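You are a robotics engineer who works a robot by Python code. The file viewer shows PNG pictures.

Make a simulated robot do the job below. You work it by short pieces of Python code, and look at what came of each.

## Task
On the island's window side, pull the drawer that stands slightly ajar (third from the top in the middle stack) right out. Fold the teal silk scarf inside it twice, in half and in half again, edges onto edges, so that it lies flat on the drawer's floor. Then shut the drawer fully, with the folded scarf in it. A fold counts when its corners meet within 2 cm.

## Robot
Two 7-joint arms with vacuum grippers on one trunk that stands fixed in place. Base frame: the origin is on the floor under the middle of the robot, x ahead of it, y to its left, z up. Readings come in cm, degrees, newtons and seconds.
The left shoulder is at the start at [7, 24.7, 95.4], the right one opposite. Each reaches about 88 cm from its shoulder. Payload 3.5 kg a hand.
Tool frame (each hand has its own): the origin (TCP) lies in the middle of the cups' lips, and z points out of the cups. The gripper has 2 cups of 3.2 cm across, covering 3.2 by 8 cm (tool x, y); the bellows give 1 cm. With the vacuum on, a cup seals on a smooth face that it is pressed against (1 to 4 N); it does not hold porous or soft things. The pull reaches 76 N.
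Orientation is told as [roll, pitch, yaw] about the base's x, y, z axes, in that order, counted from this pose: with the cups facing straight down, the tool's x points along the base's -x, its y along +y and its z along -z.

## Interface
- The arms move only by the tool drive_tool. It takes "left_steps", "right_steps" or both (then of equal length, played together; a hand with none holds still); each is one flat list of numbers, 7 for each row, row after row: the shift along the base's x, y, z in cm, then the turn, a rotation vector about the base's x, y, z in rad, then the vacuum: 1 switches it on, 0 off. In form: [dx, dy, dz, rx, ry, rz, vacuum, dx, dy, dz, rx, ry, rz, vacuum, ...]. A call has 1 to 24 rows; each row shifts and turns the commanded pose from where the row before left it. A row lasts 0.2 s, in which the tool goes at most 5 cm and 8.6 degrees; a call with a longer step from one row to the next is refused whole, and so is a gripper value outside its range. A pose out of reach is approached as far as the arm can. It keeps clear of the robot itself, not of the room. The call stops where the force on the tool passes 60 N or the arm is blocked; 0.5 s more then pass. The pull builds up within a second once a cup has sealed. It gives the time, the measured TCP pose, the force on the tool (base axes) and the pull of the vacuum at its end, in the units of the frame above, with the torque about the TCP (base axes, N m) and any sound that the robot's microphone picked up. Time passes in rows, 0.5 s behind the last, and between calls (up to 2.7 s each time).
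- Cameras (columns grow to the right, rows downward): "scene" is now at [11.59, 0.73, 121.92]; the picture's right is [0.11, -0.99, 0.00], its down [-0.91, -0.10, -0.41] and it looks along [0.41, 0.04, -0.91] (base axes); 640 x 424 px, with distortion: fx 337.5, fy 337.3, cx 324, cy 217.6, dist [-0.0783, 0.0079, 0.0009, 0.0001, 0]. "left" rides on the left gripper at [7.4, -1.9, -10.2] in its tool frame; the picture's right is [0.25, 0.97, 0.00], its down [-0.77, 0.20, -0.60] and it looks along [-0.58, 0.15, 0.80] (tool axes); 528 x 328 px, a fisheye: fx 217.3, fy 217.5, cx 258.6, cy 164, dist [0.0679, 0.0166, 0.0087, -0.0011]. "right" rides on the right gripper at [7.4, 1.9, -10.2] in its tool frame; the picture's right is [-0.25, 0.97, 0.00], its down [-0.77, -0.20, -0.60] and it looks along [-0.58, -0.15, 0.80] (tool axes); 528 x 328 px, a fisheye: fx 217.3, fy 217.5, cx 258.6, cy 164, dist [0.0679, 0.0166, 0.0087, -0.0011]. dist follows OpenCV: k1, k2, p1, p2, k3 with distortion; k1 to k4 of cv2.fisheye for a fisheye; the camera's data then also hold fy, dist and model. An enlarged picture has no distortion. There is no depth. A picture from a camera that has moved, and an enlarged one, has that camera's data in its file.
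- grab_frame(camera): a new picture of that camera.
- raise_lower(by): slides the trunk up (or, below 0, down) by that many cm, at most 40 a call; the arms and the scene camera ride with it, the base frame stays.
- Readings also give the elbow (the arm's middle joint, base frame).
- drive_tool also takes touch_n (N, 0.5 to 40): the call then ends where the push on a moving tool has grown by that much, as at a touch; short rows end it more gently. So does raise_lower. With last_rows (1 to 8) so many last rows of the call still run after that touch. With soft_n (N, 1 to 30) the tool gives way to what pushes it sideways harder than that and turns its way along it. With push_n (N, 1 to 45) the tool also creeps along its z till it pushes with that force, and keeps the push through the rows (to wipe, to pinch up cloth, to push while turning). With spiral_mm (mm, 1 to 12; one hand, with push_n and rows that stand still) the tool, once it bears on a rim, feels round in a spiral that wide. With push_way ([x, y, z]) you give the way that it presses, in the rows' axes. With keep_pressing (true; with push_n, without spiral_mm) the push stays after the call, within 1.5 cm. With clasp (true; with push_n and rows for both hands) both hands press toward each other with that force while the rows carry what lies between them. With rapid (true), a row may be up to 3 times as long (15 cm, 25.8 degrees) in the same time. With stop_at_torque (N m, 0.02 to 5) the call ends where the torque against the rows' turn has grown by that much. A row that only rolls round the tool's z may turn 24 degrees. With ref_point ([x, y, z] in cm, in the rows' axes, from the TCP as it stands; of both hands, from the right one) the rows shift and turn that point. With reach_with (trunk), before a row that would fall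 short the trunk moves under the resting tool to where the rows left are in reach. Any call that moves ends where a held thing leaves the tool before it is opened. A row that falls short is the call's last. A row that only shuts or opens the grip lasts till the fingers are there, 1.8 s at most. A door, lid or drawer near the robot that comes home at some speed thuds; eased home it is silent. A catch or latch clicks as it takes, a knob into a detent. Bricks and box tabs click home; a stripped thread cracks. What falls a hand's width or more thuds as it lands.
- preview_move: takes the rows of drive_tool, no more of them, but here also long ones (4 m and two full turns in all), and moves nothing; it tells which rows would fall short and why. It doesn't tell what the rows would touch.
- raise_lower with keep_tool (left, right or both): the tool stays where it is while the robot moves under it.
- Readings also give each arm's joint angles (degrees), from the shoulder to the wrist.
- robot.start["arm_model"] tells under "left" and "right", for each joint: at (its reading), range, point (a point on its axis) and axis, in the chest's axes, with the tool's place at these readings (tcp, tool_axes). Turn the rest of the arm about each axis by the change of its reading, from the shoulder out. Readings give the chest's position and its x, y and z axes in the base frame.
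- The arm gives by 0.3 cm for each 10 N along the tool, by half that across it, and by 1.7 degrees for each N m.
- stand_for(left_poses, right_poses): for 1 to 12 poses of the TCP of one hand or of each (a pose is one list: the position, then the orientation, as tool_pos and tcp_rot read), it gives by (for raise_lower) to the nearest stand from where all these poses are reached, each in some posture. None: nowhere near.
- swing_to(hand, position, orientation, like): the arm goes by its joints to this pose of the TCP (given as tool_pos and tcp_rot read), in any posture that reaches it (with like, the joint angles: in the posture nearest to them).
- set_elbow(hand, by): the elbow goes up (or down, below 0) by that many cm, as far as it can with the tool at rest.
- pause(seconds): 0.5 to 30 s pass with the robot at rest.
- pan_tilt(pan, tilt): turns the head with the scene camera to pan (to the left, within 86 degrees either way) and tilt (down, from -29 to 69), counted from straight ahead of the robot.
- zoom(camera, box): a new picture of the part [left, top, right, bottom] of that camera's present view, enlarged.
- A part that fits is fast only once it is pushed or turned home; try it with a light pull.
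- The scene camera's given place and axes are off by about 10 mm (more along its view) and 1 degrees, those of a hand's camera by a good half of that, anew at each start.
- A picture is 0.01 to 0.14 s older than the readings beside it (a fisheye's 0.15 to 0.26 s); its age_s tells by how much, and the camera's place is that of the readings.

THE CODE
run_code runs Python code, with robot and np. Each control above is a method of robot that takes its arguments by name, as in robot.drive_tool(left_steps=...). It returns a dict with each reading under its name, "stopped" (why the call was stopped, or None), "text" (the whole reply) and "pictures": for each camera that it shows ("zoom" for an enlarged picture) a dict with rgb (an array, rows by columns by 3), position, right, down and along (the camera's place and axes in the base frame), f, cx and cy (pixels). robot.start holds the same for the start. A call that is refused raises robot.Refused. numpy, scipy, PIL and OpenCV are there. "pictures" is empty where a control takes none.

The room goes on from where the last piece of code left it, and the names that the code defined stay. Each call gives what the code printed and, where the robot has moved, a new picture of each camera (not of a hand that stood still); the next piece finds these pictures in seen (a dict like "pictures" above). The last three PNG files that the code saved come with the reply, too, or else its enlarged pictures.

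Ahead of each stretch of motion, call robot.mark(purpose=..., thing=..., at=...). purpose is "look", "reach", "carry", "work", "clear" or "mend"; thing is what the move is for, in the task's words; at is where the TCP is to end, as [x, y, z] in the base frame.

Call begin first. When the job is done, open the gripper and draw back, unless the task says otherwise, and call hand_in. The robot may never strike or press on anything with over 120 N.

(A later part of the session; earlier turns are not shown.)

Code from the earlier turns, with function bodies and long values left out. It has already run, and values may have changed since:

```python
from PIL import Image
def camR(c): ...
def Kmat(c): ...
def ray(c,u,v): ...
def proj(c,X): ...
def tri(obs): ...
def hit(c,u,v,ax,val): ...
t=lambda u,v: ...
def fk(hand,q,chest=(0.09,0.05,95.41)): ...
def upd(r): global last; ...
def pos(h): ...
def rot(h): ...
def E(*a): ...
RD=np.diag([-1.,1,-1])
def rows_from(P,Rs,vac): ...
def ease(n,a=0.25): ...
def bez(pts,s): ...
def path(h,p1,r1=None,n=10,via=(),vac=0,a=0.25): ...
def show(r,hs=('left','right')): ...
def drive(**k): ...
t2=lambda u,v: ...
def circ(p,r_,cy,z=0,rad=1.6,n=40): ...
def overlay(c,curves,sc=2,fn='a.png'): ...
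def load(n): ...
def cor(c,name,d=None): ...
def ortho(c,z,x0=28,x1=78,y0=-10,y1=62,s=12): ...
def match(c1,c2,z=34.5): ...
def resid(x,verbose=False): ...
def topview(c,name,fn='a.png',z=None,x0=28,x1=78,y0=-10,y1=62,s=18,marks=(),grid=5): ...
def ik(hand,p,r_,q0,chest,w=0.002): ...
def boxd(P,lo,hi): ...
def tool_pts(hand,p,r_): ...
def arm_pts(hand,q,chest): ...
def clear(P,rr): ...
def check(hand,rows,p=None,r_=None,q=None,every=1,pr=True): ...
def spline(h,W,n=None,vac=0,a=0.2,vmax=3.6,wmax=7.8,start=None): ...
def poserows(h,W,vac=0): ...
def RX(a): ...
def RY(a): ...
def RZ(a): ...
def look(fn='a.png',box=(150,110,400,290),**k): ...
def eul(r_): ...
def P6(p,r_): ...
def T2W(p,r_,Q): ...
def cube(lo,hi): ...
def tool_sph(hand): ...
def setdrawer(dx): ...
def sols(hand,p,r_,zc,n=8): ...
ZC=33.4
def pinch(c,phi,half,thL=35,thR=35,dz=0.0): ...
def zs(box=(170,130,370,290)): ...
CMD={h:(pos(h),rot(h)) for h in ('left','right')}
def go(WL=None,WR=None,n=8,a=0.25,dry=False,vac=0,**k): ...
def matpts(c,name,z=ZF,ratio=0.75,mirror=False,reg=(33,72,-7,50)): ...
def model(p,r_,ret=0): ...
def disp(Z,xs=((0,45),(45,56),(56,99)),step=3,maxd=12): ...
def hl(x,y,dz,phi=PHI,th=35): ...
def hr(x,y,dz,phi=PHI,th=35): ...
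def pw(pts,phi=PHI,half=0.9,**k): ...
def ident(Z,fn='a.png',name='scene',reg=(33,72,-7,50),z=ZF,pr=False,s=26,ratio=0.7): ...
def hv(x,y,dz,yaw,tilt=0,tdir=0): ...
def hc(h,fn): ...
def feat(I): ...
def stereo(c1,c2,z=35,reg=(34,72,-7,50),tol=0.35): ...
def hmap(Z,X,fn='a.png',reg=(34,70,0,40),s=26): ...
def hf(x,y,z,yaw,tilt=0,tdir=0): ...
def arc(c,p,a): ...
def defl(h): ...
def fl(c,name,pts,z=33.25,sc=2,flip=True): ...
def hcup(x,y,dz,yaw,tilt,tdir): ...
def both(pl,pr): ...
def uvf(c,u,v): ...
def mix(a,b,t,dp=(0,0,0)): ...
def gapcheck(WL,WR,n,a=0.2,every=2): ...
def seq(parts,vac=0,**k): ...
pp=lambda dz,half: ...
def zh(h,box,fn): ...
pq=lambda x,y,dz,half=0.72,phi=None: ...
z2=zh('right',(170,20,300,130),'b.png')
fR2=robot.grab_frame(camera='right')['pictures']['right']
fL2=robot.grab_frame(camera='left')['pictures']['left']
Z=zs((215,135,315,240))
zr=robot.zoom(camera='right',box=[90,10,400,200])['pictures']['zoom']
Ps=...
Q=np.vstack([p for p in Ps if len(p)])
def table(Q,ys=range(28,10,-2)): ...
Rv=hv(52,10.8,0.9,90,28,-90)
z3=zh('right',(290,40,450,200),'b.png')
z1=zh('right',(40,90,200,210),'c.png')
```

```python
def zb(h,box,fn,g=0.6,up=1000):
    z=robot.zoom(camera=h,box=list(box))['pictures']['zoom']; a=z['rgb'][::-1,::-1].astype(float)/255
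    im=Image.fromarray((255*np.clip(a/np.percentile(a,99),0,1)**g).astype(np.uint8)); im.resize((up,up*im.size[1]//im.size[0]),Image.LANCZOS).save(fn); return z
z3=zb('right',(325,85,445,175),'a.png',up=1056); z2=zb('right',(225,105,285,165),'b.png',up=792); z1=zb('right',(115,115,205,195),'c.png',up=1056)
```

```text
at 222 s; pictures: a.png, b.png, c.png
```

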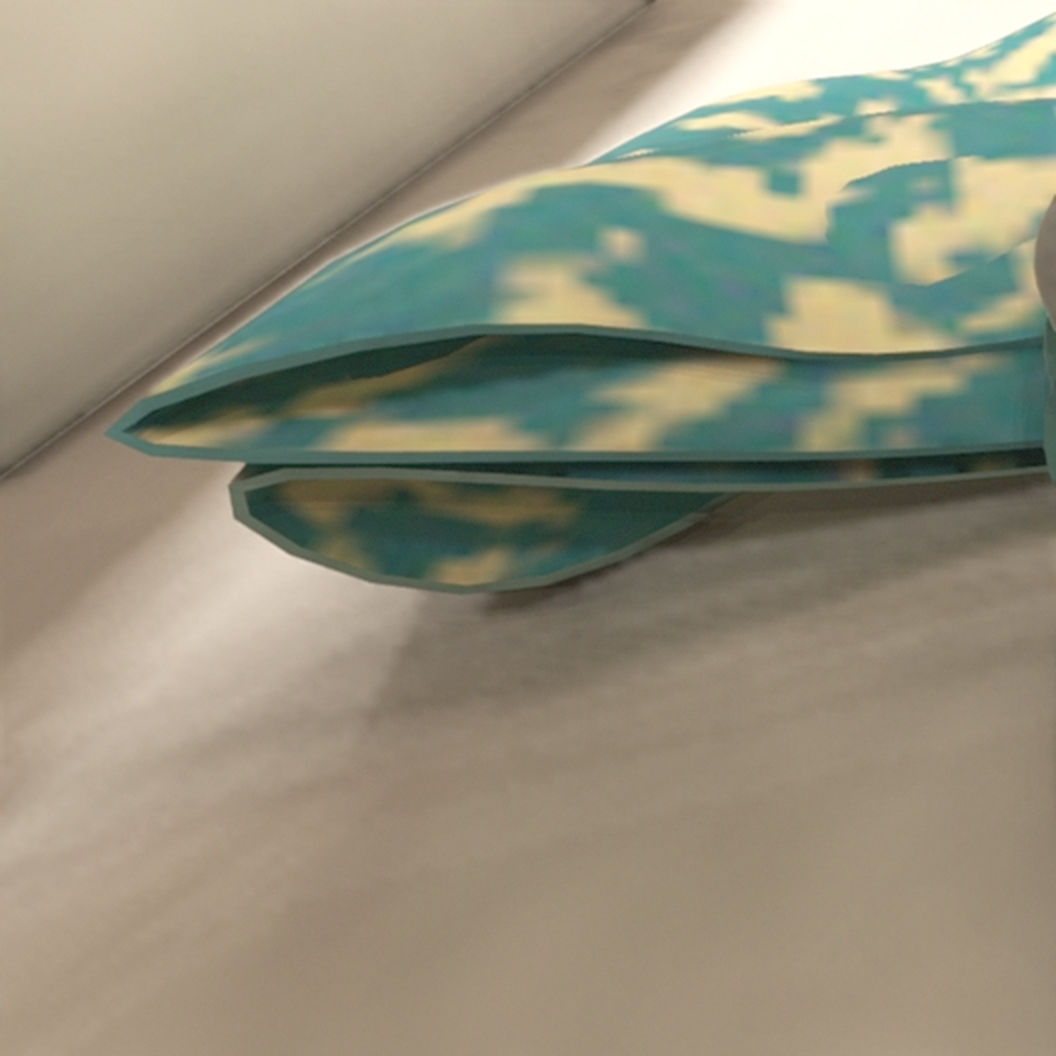

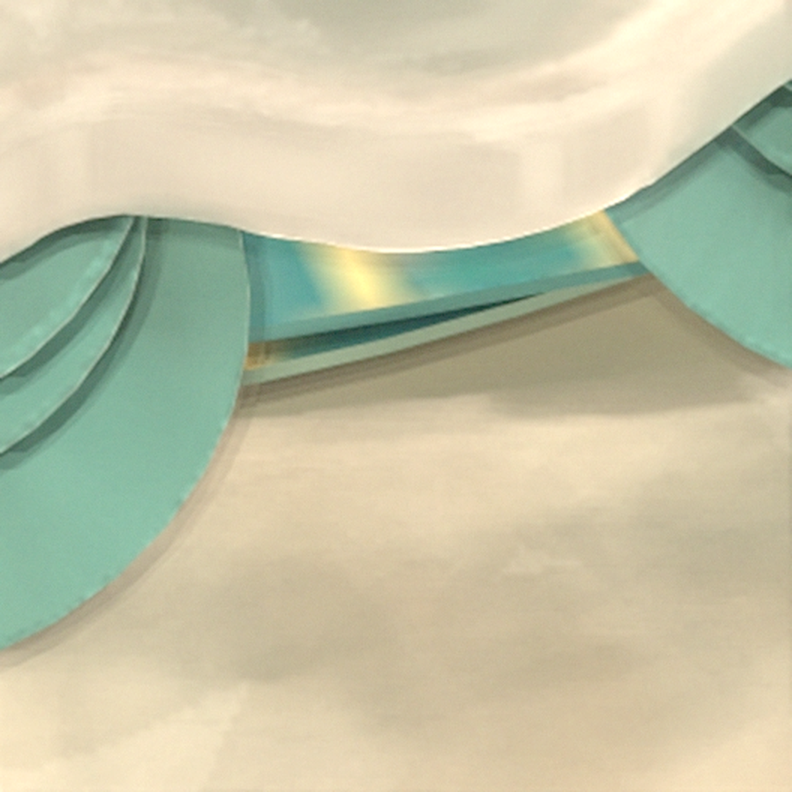

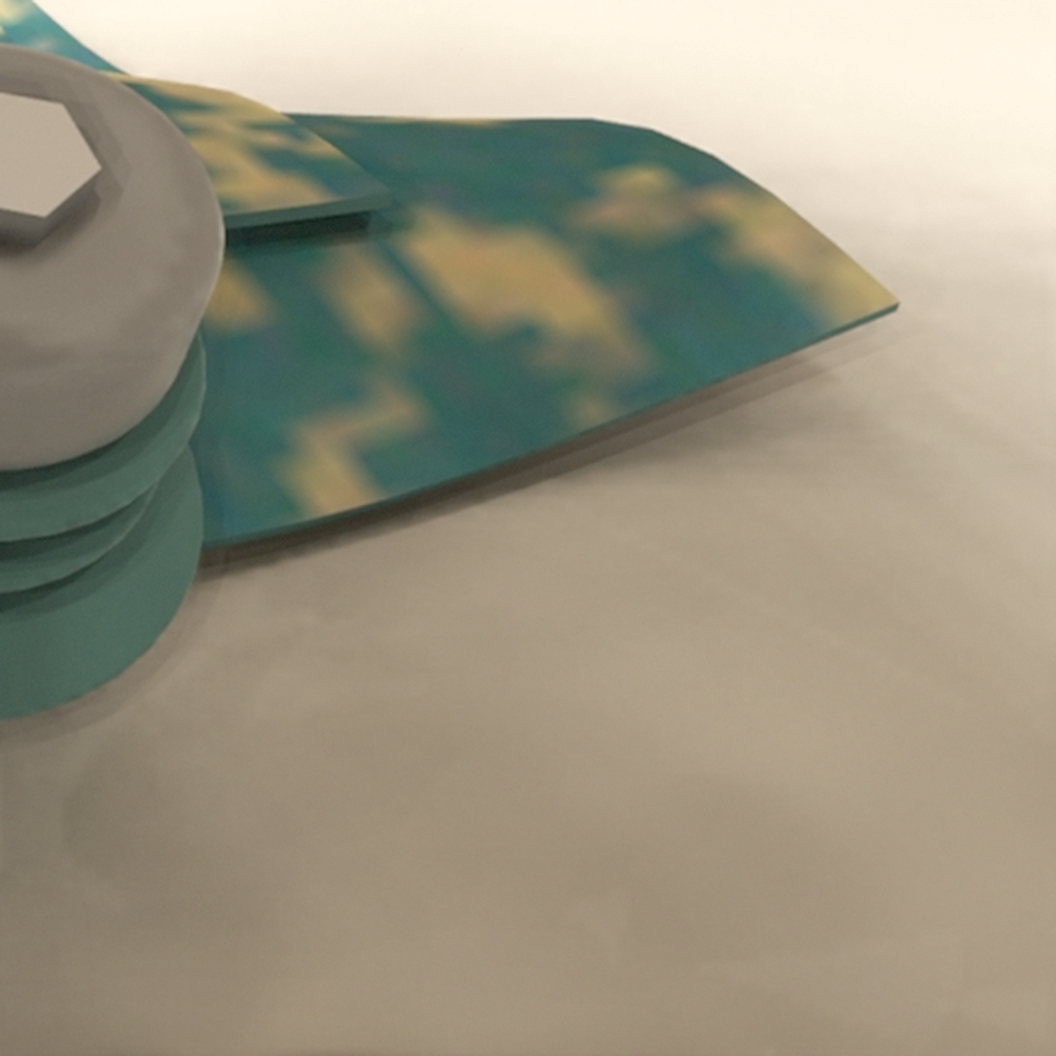

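```python
print([ (j['range']) for j in robot.start['arm_model']['left']['joints']] if 'joints' in robot.start['arm_model']['left'] else robot.start['arm_model']['left'].keys())
G0=hf(44.0,23.3,33.2,-42,0,0)
WA=[hv(48,27.5,5.5,-68,7,93),hv(44.2,23.6,3.5,-44,1,93),G0]
WB=[hf(44.7,28,33.2,-56),hf(46.4,33,33.2,-72),hf(48.5,37.5,33.2,-85),hf(50,41,33.2,-92)]
go(WA+WB,None,n=24,dry=True)
```

```text
dict_keys(['at', 'range', 'point', 'axis', 'slides', 'tcp', 'tool_axes'])
left
1 [50.93 30.43 39.73] err0.0 tool (8.3, 'h2', 8) arm (8.2, 'h2', 17) [  93.   47.   55.   96.   48.   -7. -129.]
5 [49.16 28.67 39.49] err0.0 tool (8.5, 'front', 9) arm (9.8, 'h2', 17) [  92.   46.   57.  100.   51.   -1. -113.]
9 [45.28 24.77 38.23] err0.0 tool (2.1, 'front', 9) arm (7.6, 'front', 17) [ 89.  41.  59. 107.  57.   9. -78.]
13 [44.13 24.35 33.2 ] err0.0 tool (0.5, 'front', 9) arm (5.2, 'front', 17) [ 83.  37.  58. 103.  55.  13. -72.]
17 [46.17 32.42 33.2 ] err0.0 tool (5.0, 'front', 9) arm (7.3, 'front', 17) [  87.   44.   51.   98.   49.    7. -108.]
21 [49.2  39.09 33.2 ] err0.0 tool (8.0, 'wallL', 9) arm (10.3, 'front', 17) [  90.   46.   46.   88.   45.   -1. -136.]
24 [50.  41.  33.2] err0.0 tool (5.9, 'wallL', 9) arm (11.1, 'h2', 13) [  90.   46.   44.   85.   44.   -4. -142.]
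every row is in reach
at 222 s; pictures: scene
```

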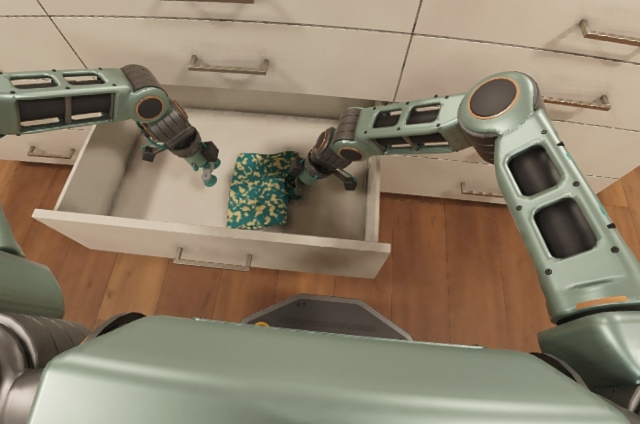

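```python
print(robot.start['arm_model']['left']['range'],robot.start['arm_model']['right']['range'])
G0=hf(44.5,23.7,33.2,-60,0,0)
WA=[hv(48,27.5,5.5,-74,7,93),hv(44.7,23.9,3.5,-61,1,93),G0]
WB=[hf(45.1,28.3,33.2,-74),hf(46.7,33.3,33.2,-90),hf(48.6,37.6,33.2,-103),hf(50,41,33.2,-110)]
go(WA,None,n=12,dry=True); sv=CMD['left']; CMD['left']=G0; 
check('left',spline('left',WB,n=14,start=G0),p=G0[0],r_=G0[1],every=2); CMD['left']=sv
```

```text
[[-66.0, 170.0], [-23.0, 147.0], [-147.0, 147.0], [2.0, 144.0], [-84.0, 84.0], [-115.0, 115.0], [-172.0, 172.0]] [[-66.0, 170.0], [-23.0, 147.0], [-147.0, 147.0], [2.0, 144.0], [-84.0, 84.0], [-115.0, 115.0], [-172.0, 172.0]]
left
1 [50.86 30.36 39.73] err0.0 tool (8.3, 'h2', 8) arm (8.2, 'h2', 17) [  93.   47.   55.   96.   48.   -7. -128.]
3 [49.71 29.25 39.6 ] err0.0 tool (9.4, 'h2', 8) arm (9.3, 'h2', 17) [  93.   46.   56.   99.   50.   -3. -120.]
5 [47.95 27.44 39.14] err0.0 tool (7.2, 'front', 9) arm (10.3, 'front', 17) [  92.   45.   57.  103.   52.    2. -108.]
7 [45.71 25.01 38.18] err0.0 tool (3.9, 'front', 9) arm (8.0, 'front', 17) [ 90.  41.  57. 107.  56.   8. -92.]
9 [44.62 23.82 36.28] err0.0 tool (2.4, 'front', 9) arm (6.3, 'front', 17) [ 87.  37.  57. 106.  57.  11. -84.]
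11 [44.5  23.7  33.58] err0.0 tool (2.2, 'front', 9) arm (5.6, 'front', 17) [ 84.  36.  56. 103.  55.  12. -85.]
12 [44.5 23.7 33.2] err0.0 tool (2.2, 'front', 9) arm (5.6, 'front', 17) [ 84.  35.  56. 102.  54.  13. -86.]
every row is in reach
1 [44.52 23.98 33.2 ] err0.0 tool (2.3, 'front', 9) arm (5.6, 'front', 17) [ 83.  36.  57. 102.  54.  13. -87.]
3 [44.74 26.13 33.2 ] err0.0 tool (3.2, 'front', 9) arm (5.9, 'front', 17) [ 84.  38.  55. 102.  53.  12. -96.]
5 [45.26 29.06 33.2 ] err0.0 tool (4.9, 'front', 9) arm (6.4, 'front', 17) [  86.   41.   53.  101.   51.   10. -109.]
7 [46.17 31.88 33.2 ] err0.0 tool (7.0, 'front', 9) arm (7.3, 'front', 17) [  88.   43.   50.   98.   49.    7. -122.]
9 [47.31 34.75 33.2 ] err0.0 tool (8.5, 'front', 8) arm (8.4, 'front', 17) [  89.   44.   47.   95.   47.    4. -135.]
11 [48.71 37.86 33.2 ] err0.0 tool (8.9, 'wallL', 9) arm (9.8, 'front', 17) [  90.   45.   45.   90.   45.    0. -149.]
13 [49.85 40.63 33.2 ] err0.0 tool (6.2, 'wallL', 9) arm (11.0, 'front', 17) [  91.   46.   43.   86.   43.   -4. -158.]
14 [50.  41.  33.2] err0.0 tool (5.8, 'wallL', 9) arm (11.1, 'h2', 13) [  91.   46.   42.   85.   43.   -4. -159.]
at 222 s; pictures: scene
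```

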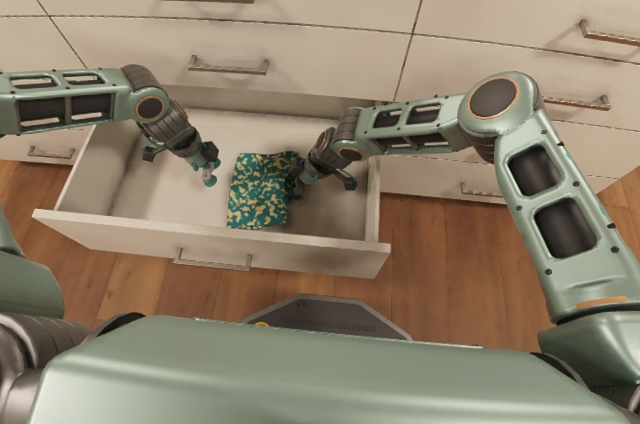

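```python
robot.mark(purpose='reach',thing='teal silk scarf (folded corner)',at=list(G0[0]))
r=go(WA,None,n=11,a=0.25)
Z=zs((190,120,350,240)); ident(Z,reg=(34,70,0,44))
fL=hc('left','b.png'); fR=hc('right','c.png')
```

```text
t 224.3 stopped None chest [0.03, 0.05, 80.45] []
  left [44.37, 23.57, 33.06] [-0.2, -0.3, -60.0] F [0.6, 0.4, 2.3] T [0.01, 0.0, 0.0] pull 0.0 q [82.6, 35.6, 57.3, 101.9, 54.4, 12.8, -86.2] el [37.25, 43.52, 74.85]
at 225 s; pictures: scene, left, a.png, b.png, c.png
```

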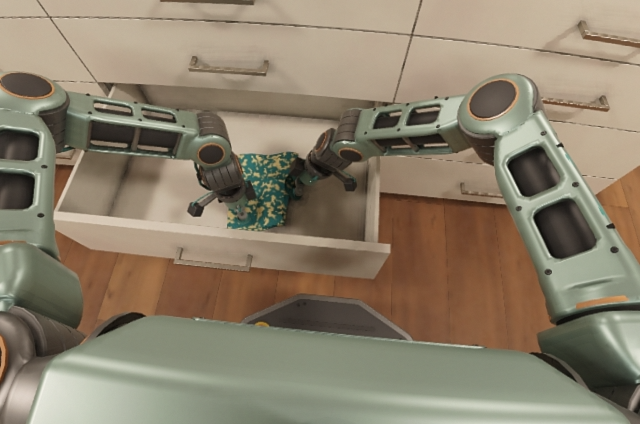

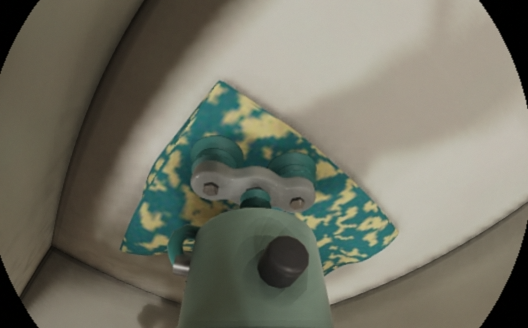

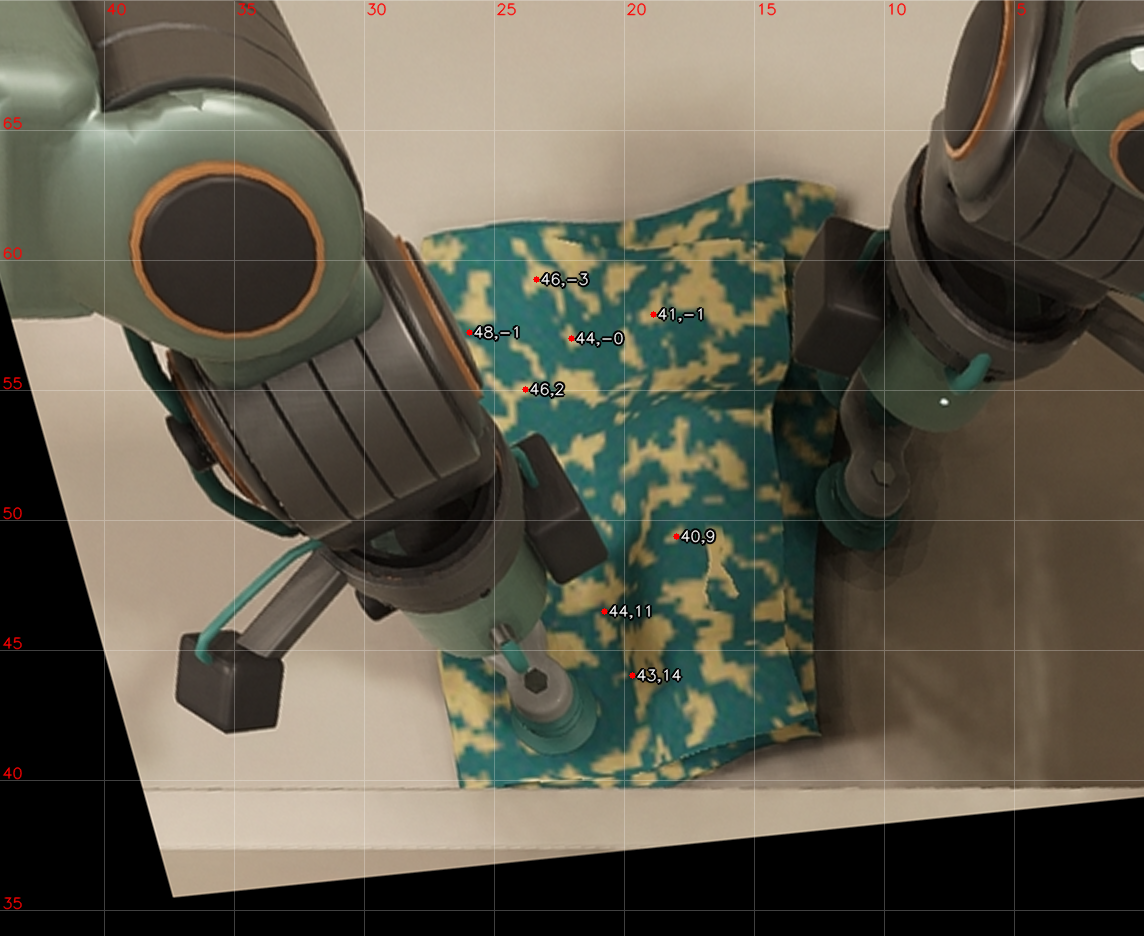

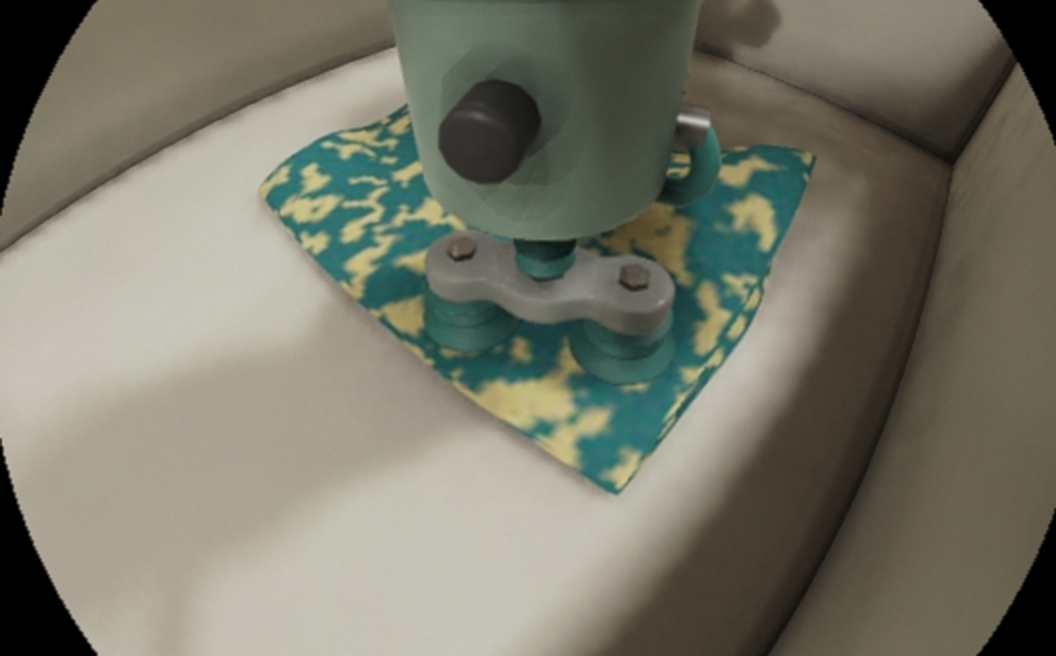

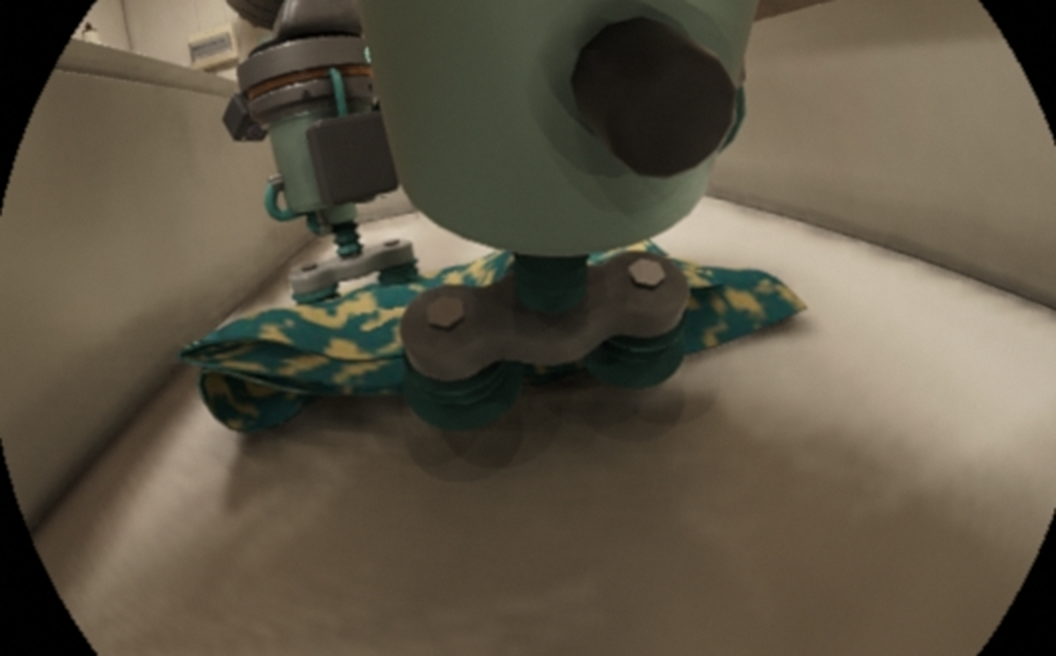

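```python
robot.mark(purpose='work',thing='teal silk scarf (draw the folded piece straight)',at=[50,41,33.2])
r=go(WB,None,n=16,a=0.2)
Z=zs((170,120,330,240)); ident(Z,reg=(34,70,8,52))
fL=hc('left','b.png'); fR=hc('right','c.png')
```

```text
t 228.1 stopped None chest [0.03, 0.04, 80.5] []
  left [49.94, 40.96, 33.27] [-0.1, -0.2, -109.7] F [-0.7, -1.9, 3.5] T [0.0, 0.01, 0.03] pull 0.1 q [90.5, 45.4, 42.4, 84.8, 42.9, -4.4, -158.7] el [33.88, 48.35, 78.66]
at 228 s; pictures: scene, left, a.png, b.png, c.png
```

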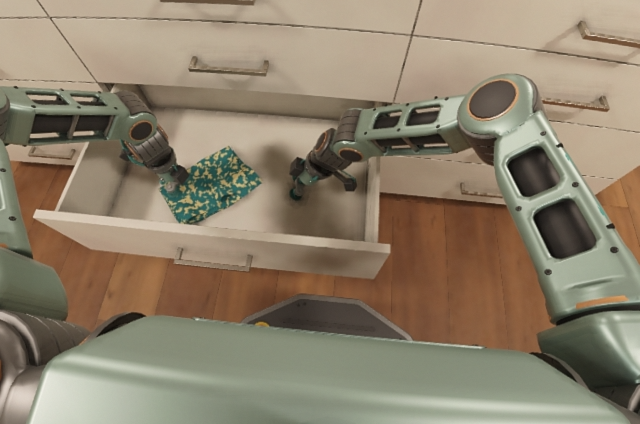

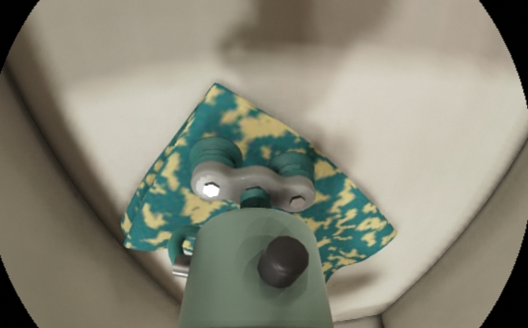

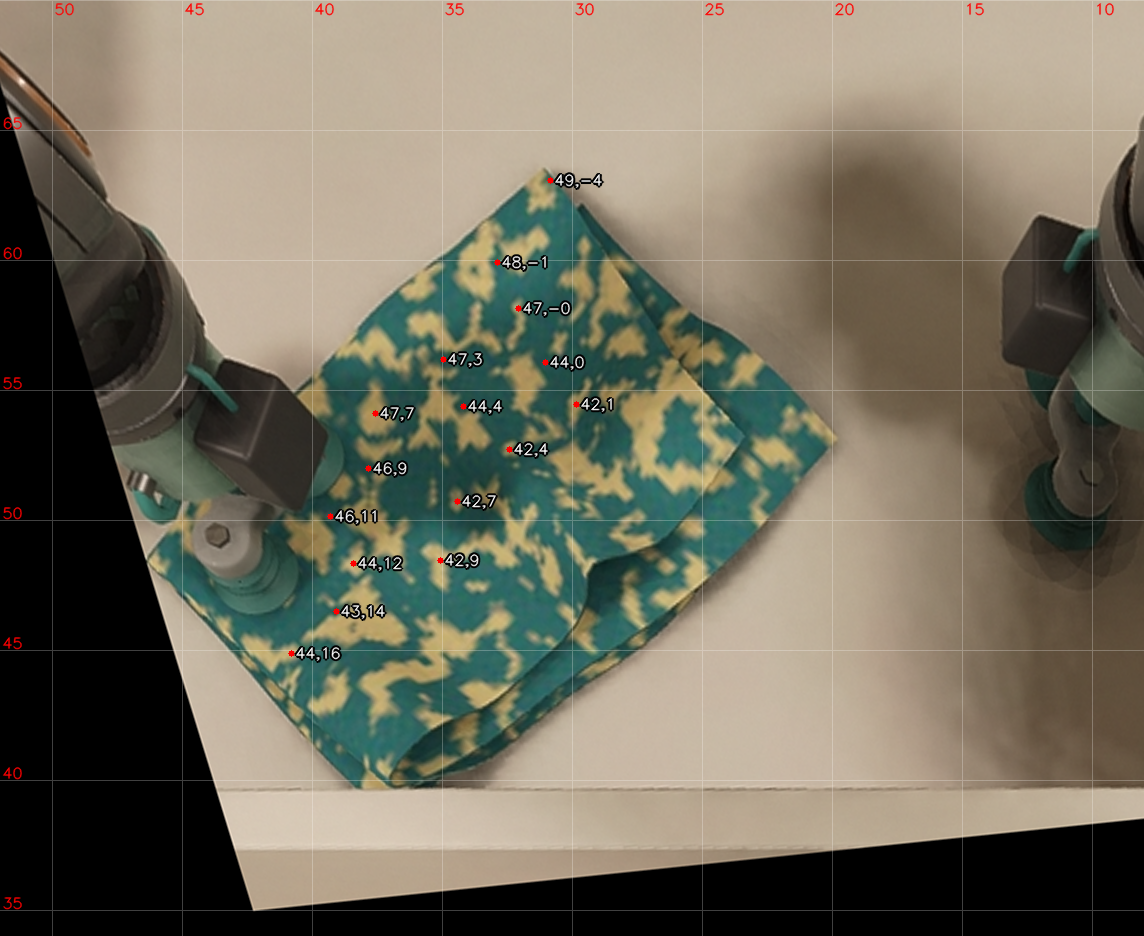

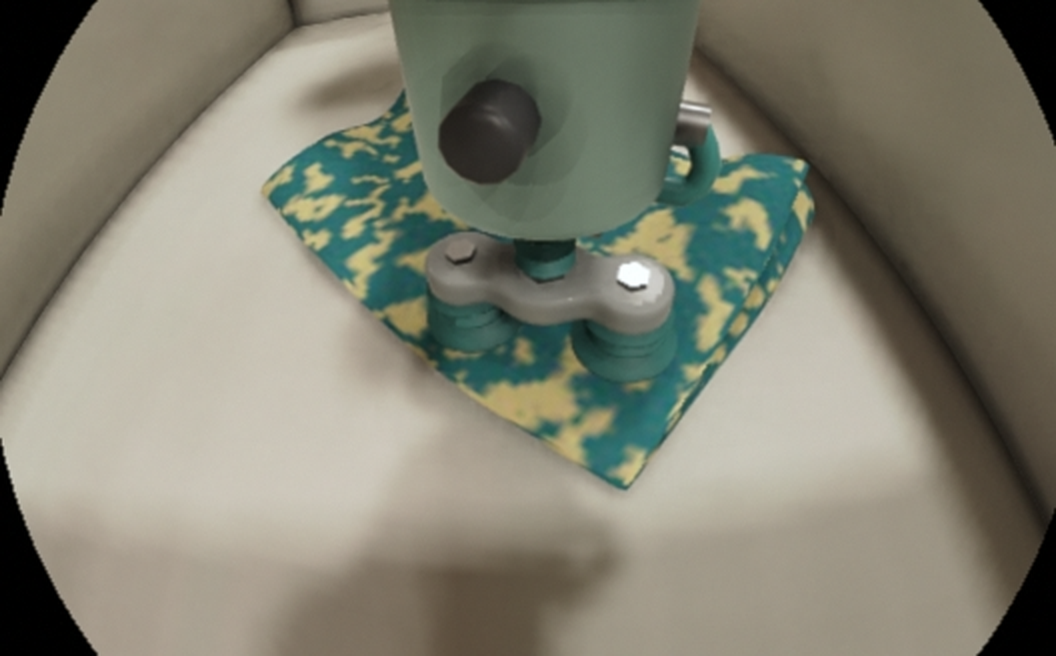

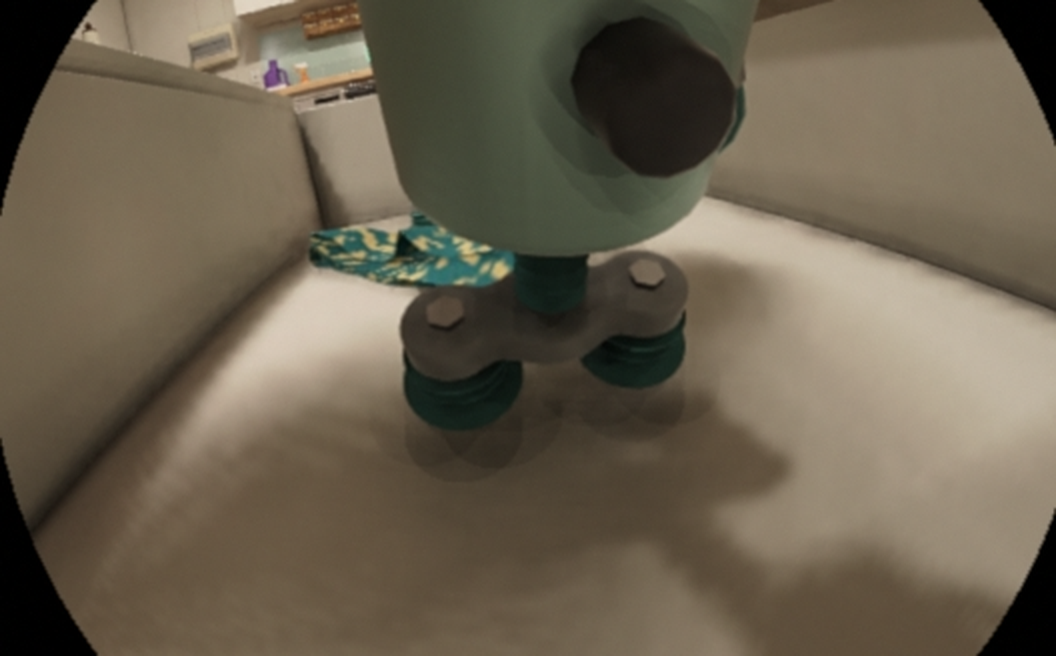

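```python
def camof(h,p): 
    M=p[1].as_matrix()@RD; return p[0]+M@np.array([7.4,1.9 if h=='right' else -1.9,-10.2])
for x,y,th,yaw in ((61,14,38,70),(60,15,42,68),(62,13,36,65),(58,15,42,62)):
    p=hv(x,y,0.6,yaw,th,yaw-180); print(x,y,th,yaw,'cam',camof('right',p).round(1)); both(CMD['left'],p)
```

```text
61 14 38 70 cam [55.1  3.3 38.5]
left [50.  41.  33.2] err0.0 [  91.   45.   42.   85.   43.   -4. -159.] (5.8, 'wallL', 9) (11.1, 'h2', 13)
right [61.   14.   34.99] err0.0 [ 76.  -7.  54.  51.  16. -10. -88.] (5.2, 'cab', 8) (4.4, 'wallR', 14)
gap 22.3 (np.int64(11), np.int64(0))
60 15 42 68 cam [53.6  4.3 37.7]
left [50.  41.  33.2] err0.0 [  91.   45.   42.   85.   43.   -4. -159.] (5.8, 'wallL', 9) (11.1, 'h2', 13)
right [60.   15.   35.07] err0.0 [ 75.  -5.  55.  56.  12.  -4. -87.] (5.6, 'wallR', 8) (3.6, 'wallR', 13)
gap 21.0 (np.int64(11), np.int64(0))
62 13 36 65 cam [55.2  2.9 38.8]
left [50.  41.  33.2] err0.0 [  91.   45.   42.   85.   43.   -4. -159.] (5.8, 'wallL', 9) (11.1, 'h2', 13)
right [62.   13.   34.94] err0.0 [ 76.  -7.  54.  51.  19.  -7. -84.] (4.9, 'cab', 8) (4.6, 'wallR', 14)
gap 23.4 (np.int64(11), np.int64(0))
58 15 42 62 cam [50.5  5.  37.7]
left [50.  41.  33.2] err0.0 [  91.   45.   42.   85.   43.   -4. -159.] (5.8, 'wallL', 9) (11.1, 'h2', 13)
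right [58.   15.   35.07] err0.0 [ 75.  -3.  56.  64.  13.   6. -83.] (6.2, 'wallR', 8) (3.9, 'wallR', 13)
gap 20.1 (np.int64(11), np.int64(0))
at 228 s; pictures: none, as the robot has not moved
```

```python
Rv=hv(61.5,14.5,0.6,70,40,-110)
robot.mark(purpose='look',thing='teal silk scarf (hidden lower corners)',at=list(Rv[0]))
r=go(None,[hv(56.5,12.8,1.6,80,33,-100),Rv],n=8,a=0.25)
fR=hc('right','a.png')
c=cor(fR,'right'); print([np.round(proj(c,np.array(p))) for p in ([53.1,19.9,33.5],[62,29.7,33.5],[47,26,33.5])])
```

```text
t 230.0 stopped None chest [0.03, 0.04, 80.5] []
  right [61.45, 14.4, 35.04] [0.3, -39.9, 69.9] F [0.5, 0.9, -0.7] T [-0.02, 0.0, -0.04] pull 0.2 q [75.5, -7.6, 52.7, 49.5, 12.7, -11.0, -87.0] el [40.22, -17.9, 69.92]
[array([[396., 107.]]), array([[315., 161.]]), array([[452., 112.]])]
at 230 s; pictures: scene, right, a.png
```

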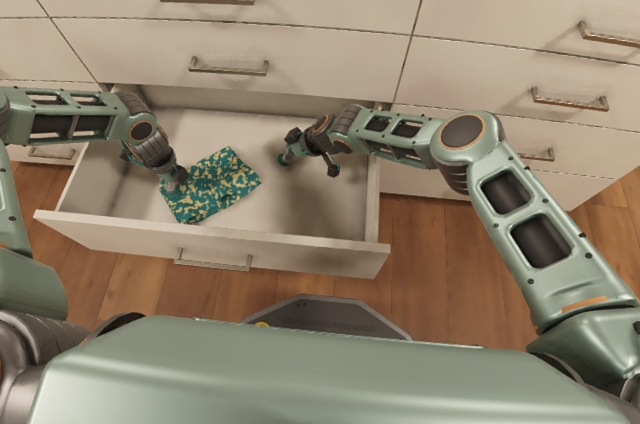

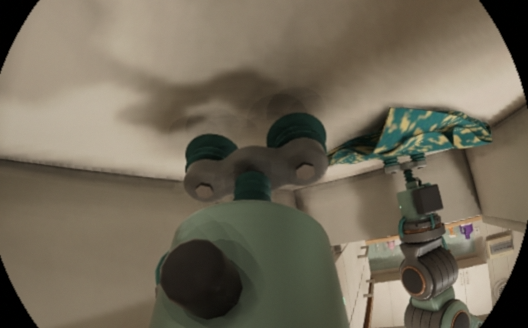

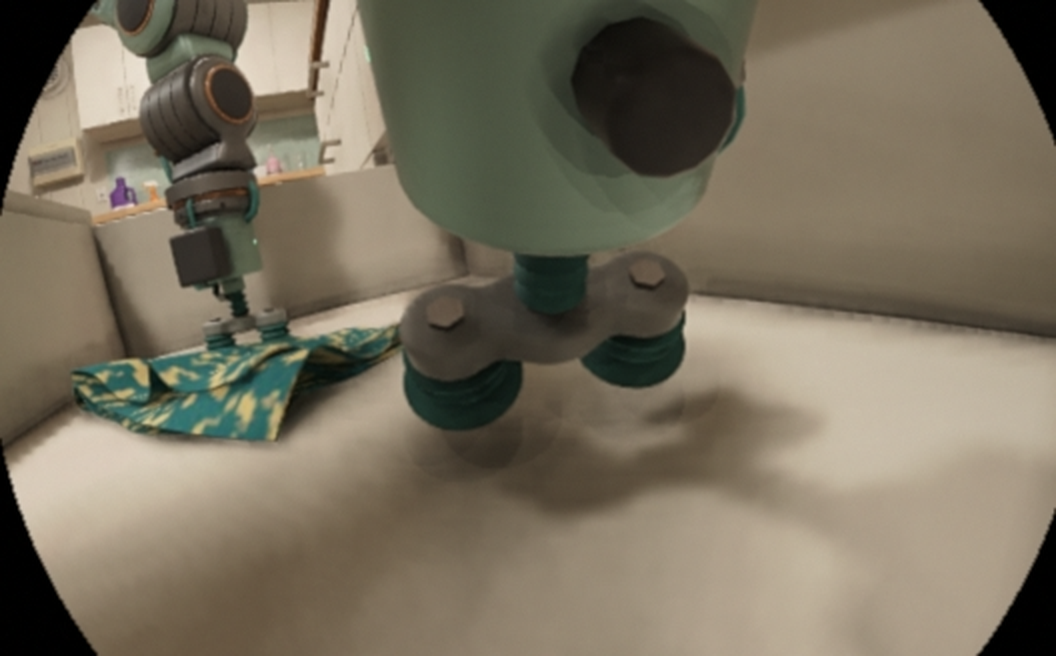

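```python
z1=zb('right',(325,100,405,180),'a.png',up=1056,g=0.55); z2=zb('right',(395,90,500,175),'b.png',up=1056,g=0.7)
Z=zs((175,140,275,230)); Image.fromarray(Z['rgb']).resize((1280,848),Image.LANCZOS).save('c.png')
```

```text
at 230 s; pictures: a.png, b.png, c.png
```

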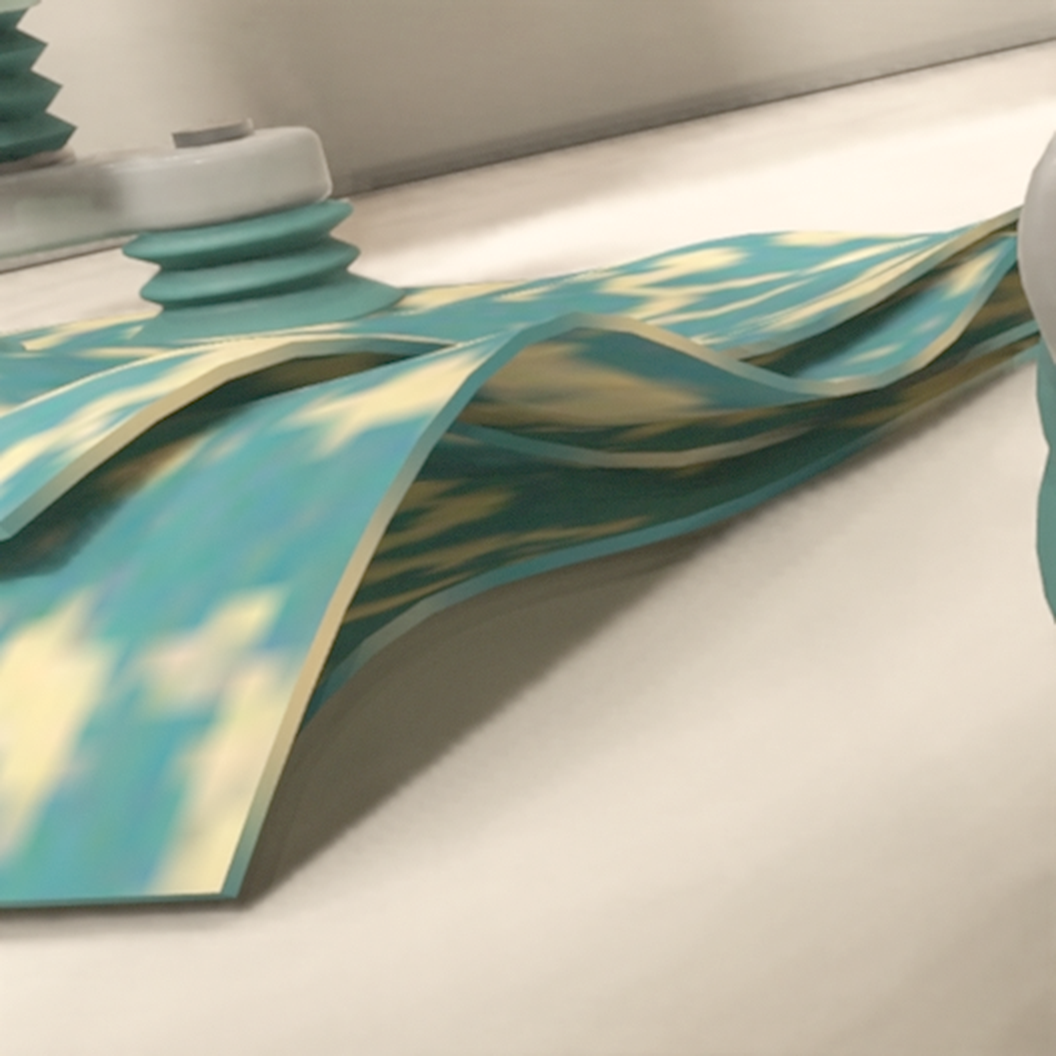

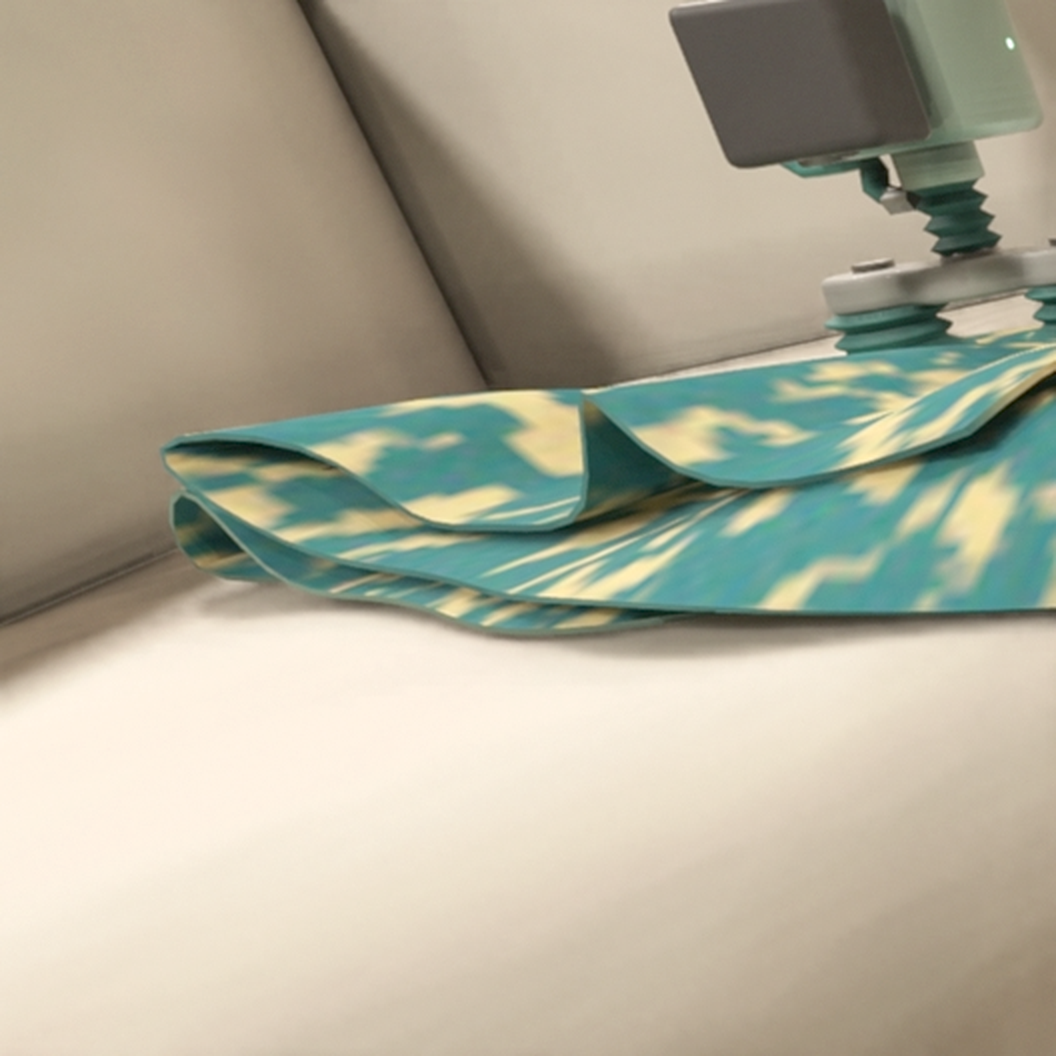

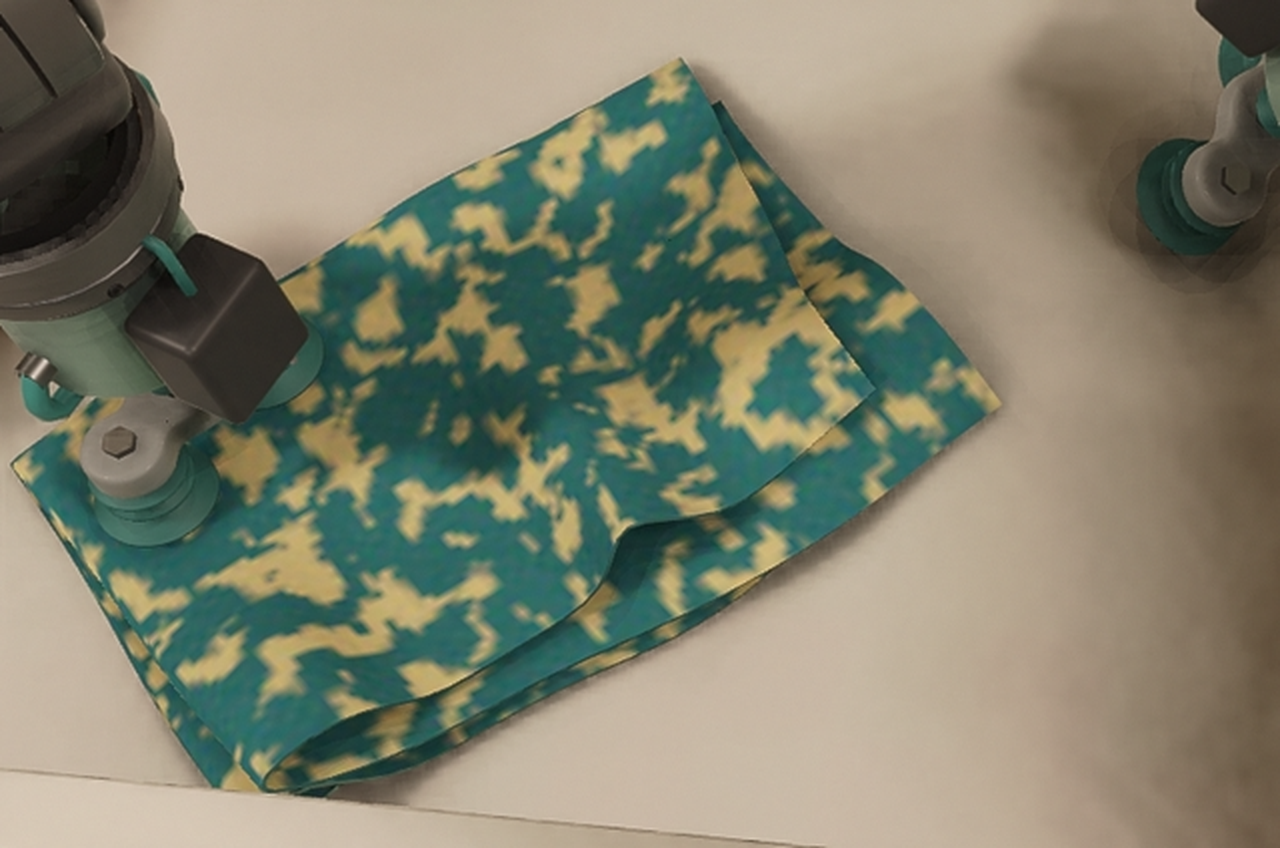

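```python
def rayz(z,name,u,v,sc,zz):
    H_,W_=z['rgb'].shape[:2]; return hit(cor(z,name),W_-1-((u+.5)/sc-.5),H_-1-((v+.5)/sc-.5),2,zz)
def px(z,u,v,sc,flip=True):
    H_,W_=z['rgb'].shape[:2]; u,v=(u+.5)/sc-.5,(v+.5)/sc-.5
    return (W_-1-u,H_-1-v) if flip else (u,v)
cS=cor(Z,'scene'); c1=cor(z1,'right'); c2=cor(z2,'right')
def T(o1,o2): X,e=tri([o1,o2]); return X,e[0]
Fp=hit(cS,*px(Z,12,462,2,False),2,33.8); Gp=hit(cS,*px(Z,682,58,2,False),2,34.6); uu=(Gp-Fp)[:2]; uu/=np.linalg.norm(uu); vv=np.array([uu[1],-uu[0]]); print(Fp,Gp,uu,vv)
UV=lambda X:np.round([(X[:2]-Fp[:2])@uu,(X[:2]-Fp[:2])@vv,X[2]-33.3],1)
for nm,a,b in (('BR',(c1,*px(z1,238,897,2)),(1001,404)),('TR',(c1,*px(z1,5,538,2)),(875,388)),('TRruck',(c2,*px(z2,585,392,2)),(628,527)),('Kupper',(c2,*px(z2,163,452,2)),(266,786)),('BRhump',(c1,*px(z1,575,315,2)),(893,275))):
    X,e=T(a,(cS,*px(Z,*b,2,False))); print(nm,X.round(1),UV(X),round(e,2))
for p in ((300,740),(350,670),(450,595),(600,555),(800,475),(1035,330)):
    print('TL',p,[UV(rayz(z1,'right',*p,2,zz)).tolist() for zz in (33.4,33.8,34.2)])
for p in ((450,425),(620,462),(800,430)):
    print('BL',p,[UV(rayz(z1,'right',*p,2,zz)).tolist() for zz in (34.0,34.5,35.0)])
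for p in ((172,520),(200,567),(270,580)):
    print('Klower',p,[UV(rayz(z2,'right',*p,2,zz)).tolist() for zz in (33.4,34.0,34.6)])
for p in ((400,603),(500,631),(600,630),(680,617)):
    print('BLhem',p,[UV(rayz(z2,'right',*p,2,zz)).tolist() for zz in (33.4,33.7)])
```

```text
[48.17 46.01 33.8 ] [62.59 30.47 34.6 ] [ 0.68 -0.73] [-0.73 -0.68]
BR [53.3 19.9 33.2] [22.7 14.  -0.1] 0.23
TR [52.4 22.9 35.2] [19.8 12.7  1.9] 0.19
TRruck [47.  28.2 36.3] [12.3 13.   3. ] 0.25
Kupper [38.9 35.7 36.2] [ 1.3 13.9  2.9] 0.23
BRhump [55.9 22.9 35.6] [22.2 10.1  2.3] 0.33
TL (300, 740) [[21.0, 11.9, 0.1], [22.1, 12.7, 0.5], [23.2, 13.5, 0.9]]
TL (350, 670) [[20.2, 10.8, 0.1], [21.3, 11.6, 0.5], [22.5, 12.5, 0.9]]
TL (450, 595) [[19.7, 9.4, 0.1], [20.9, 10.3, 0.5], [22.1, 11.3, 0.9]]
TL (600, 555) [[20.6, 8.7, 0.1], [21.7, 9.7, 0.5], [22.8, 10.7, 0.9]]
TL (800, 475) [[21.2, 7.0, 0.1], [22.3, 8.1, 0.5], [23.4, 9.3, 0.9]]
TL (1035, 330) [[20.8, 2.7, 0.1], [21.9, 4.2, 0.5], [23.1, 5.7, 0.9]]
BL (450, 425) [[16.9, 6.5, 0.7], [18.9, 8.2, 1.2], [20.8, 9.9, 1.7]]
BL (620, 462) [[20.4, 8.0, 0.7], [22.0, 9.6, 1.2], [23.6, 11.1, 1.7]]
BL (800, 430) [[21.9, 7.5, 0.7], [23.3, 9.1, 1.2], [24.8, 10.7, 1.7]]
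Klower (172, 520) [[-14.8, 9.9, 0.1], [-9.2, 11.3, 0.7], [-3.5, 12.7, 1.3]]
Klower (200, 567) [[-4.4, 12.5, 0.1], [0.1, 13.6, 0.7], [4.6, 14.7, 1.3]]
Klower (270, 580) [[0.4, 13.1, 0.1], [4.3, 14.1, 0.7], [8.3, 15.2, 1.3]]
BLhem (400, 603) [[7.3, 13.9, 0.1], [8.8, 14.3, 0.4]]
BLhem (500, 631) [[12.0, 14.6, 0.1], [13.4, 15.0, 0.4]]
BLhem (600, 630) [[14.4, 14.5, 0.1], [15.6, 15.0, 0.4]]
BLhem (680, 617) [[15.5, 14.2, 0.1], [16.6, 14.6, 0.4]]
at 230 s; pictures: none, as the robot has not moved
```

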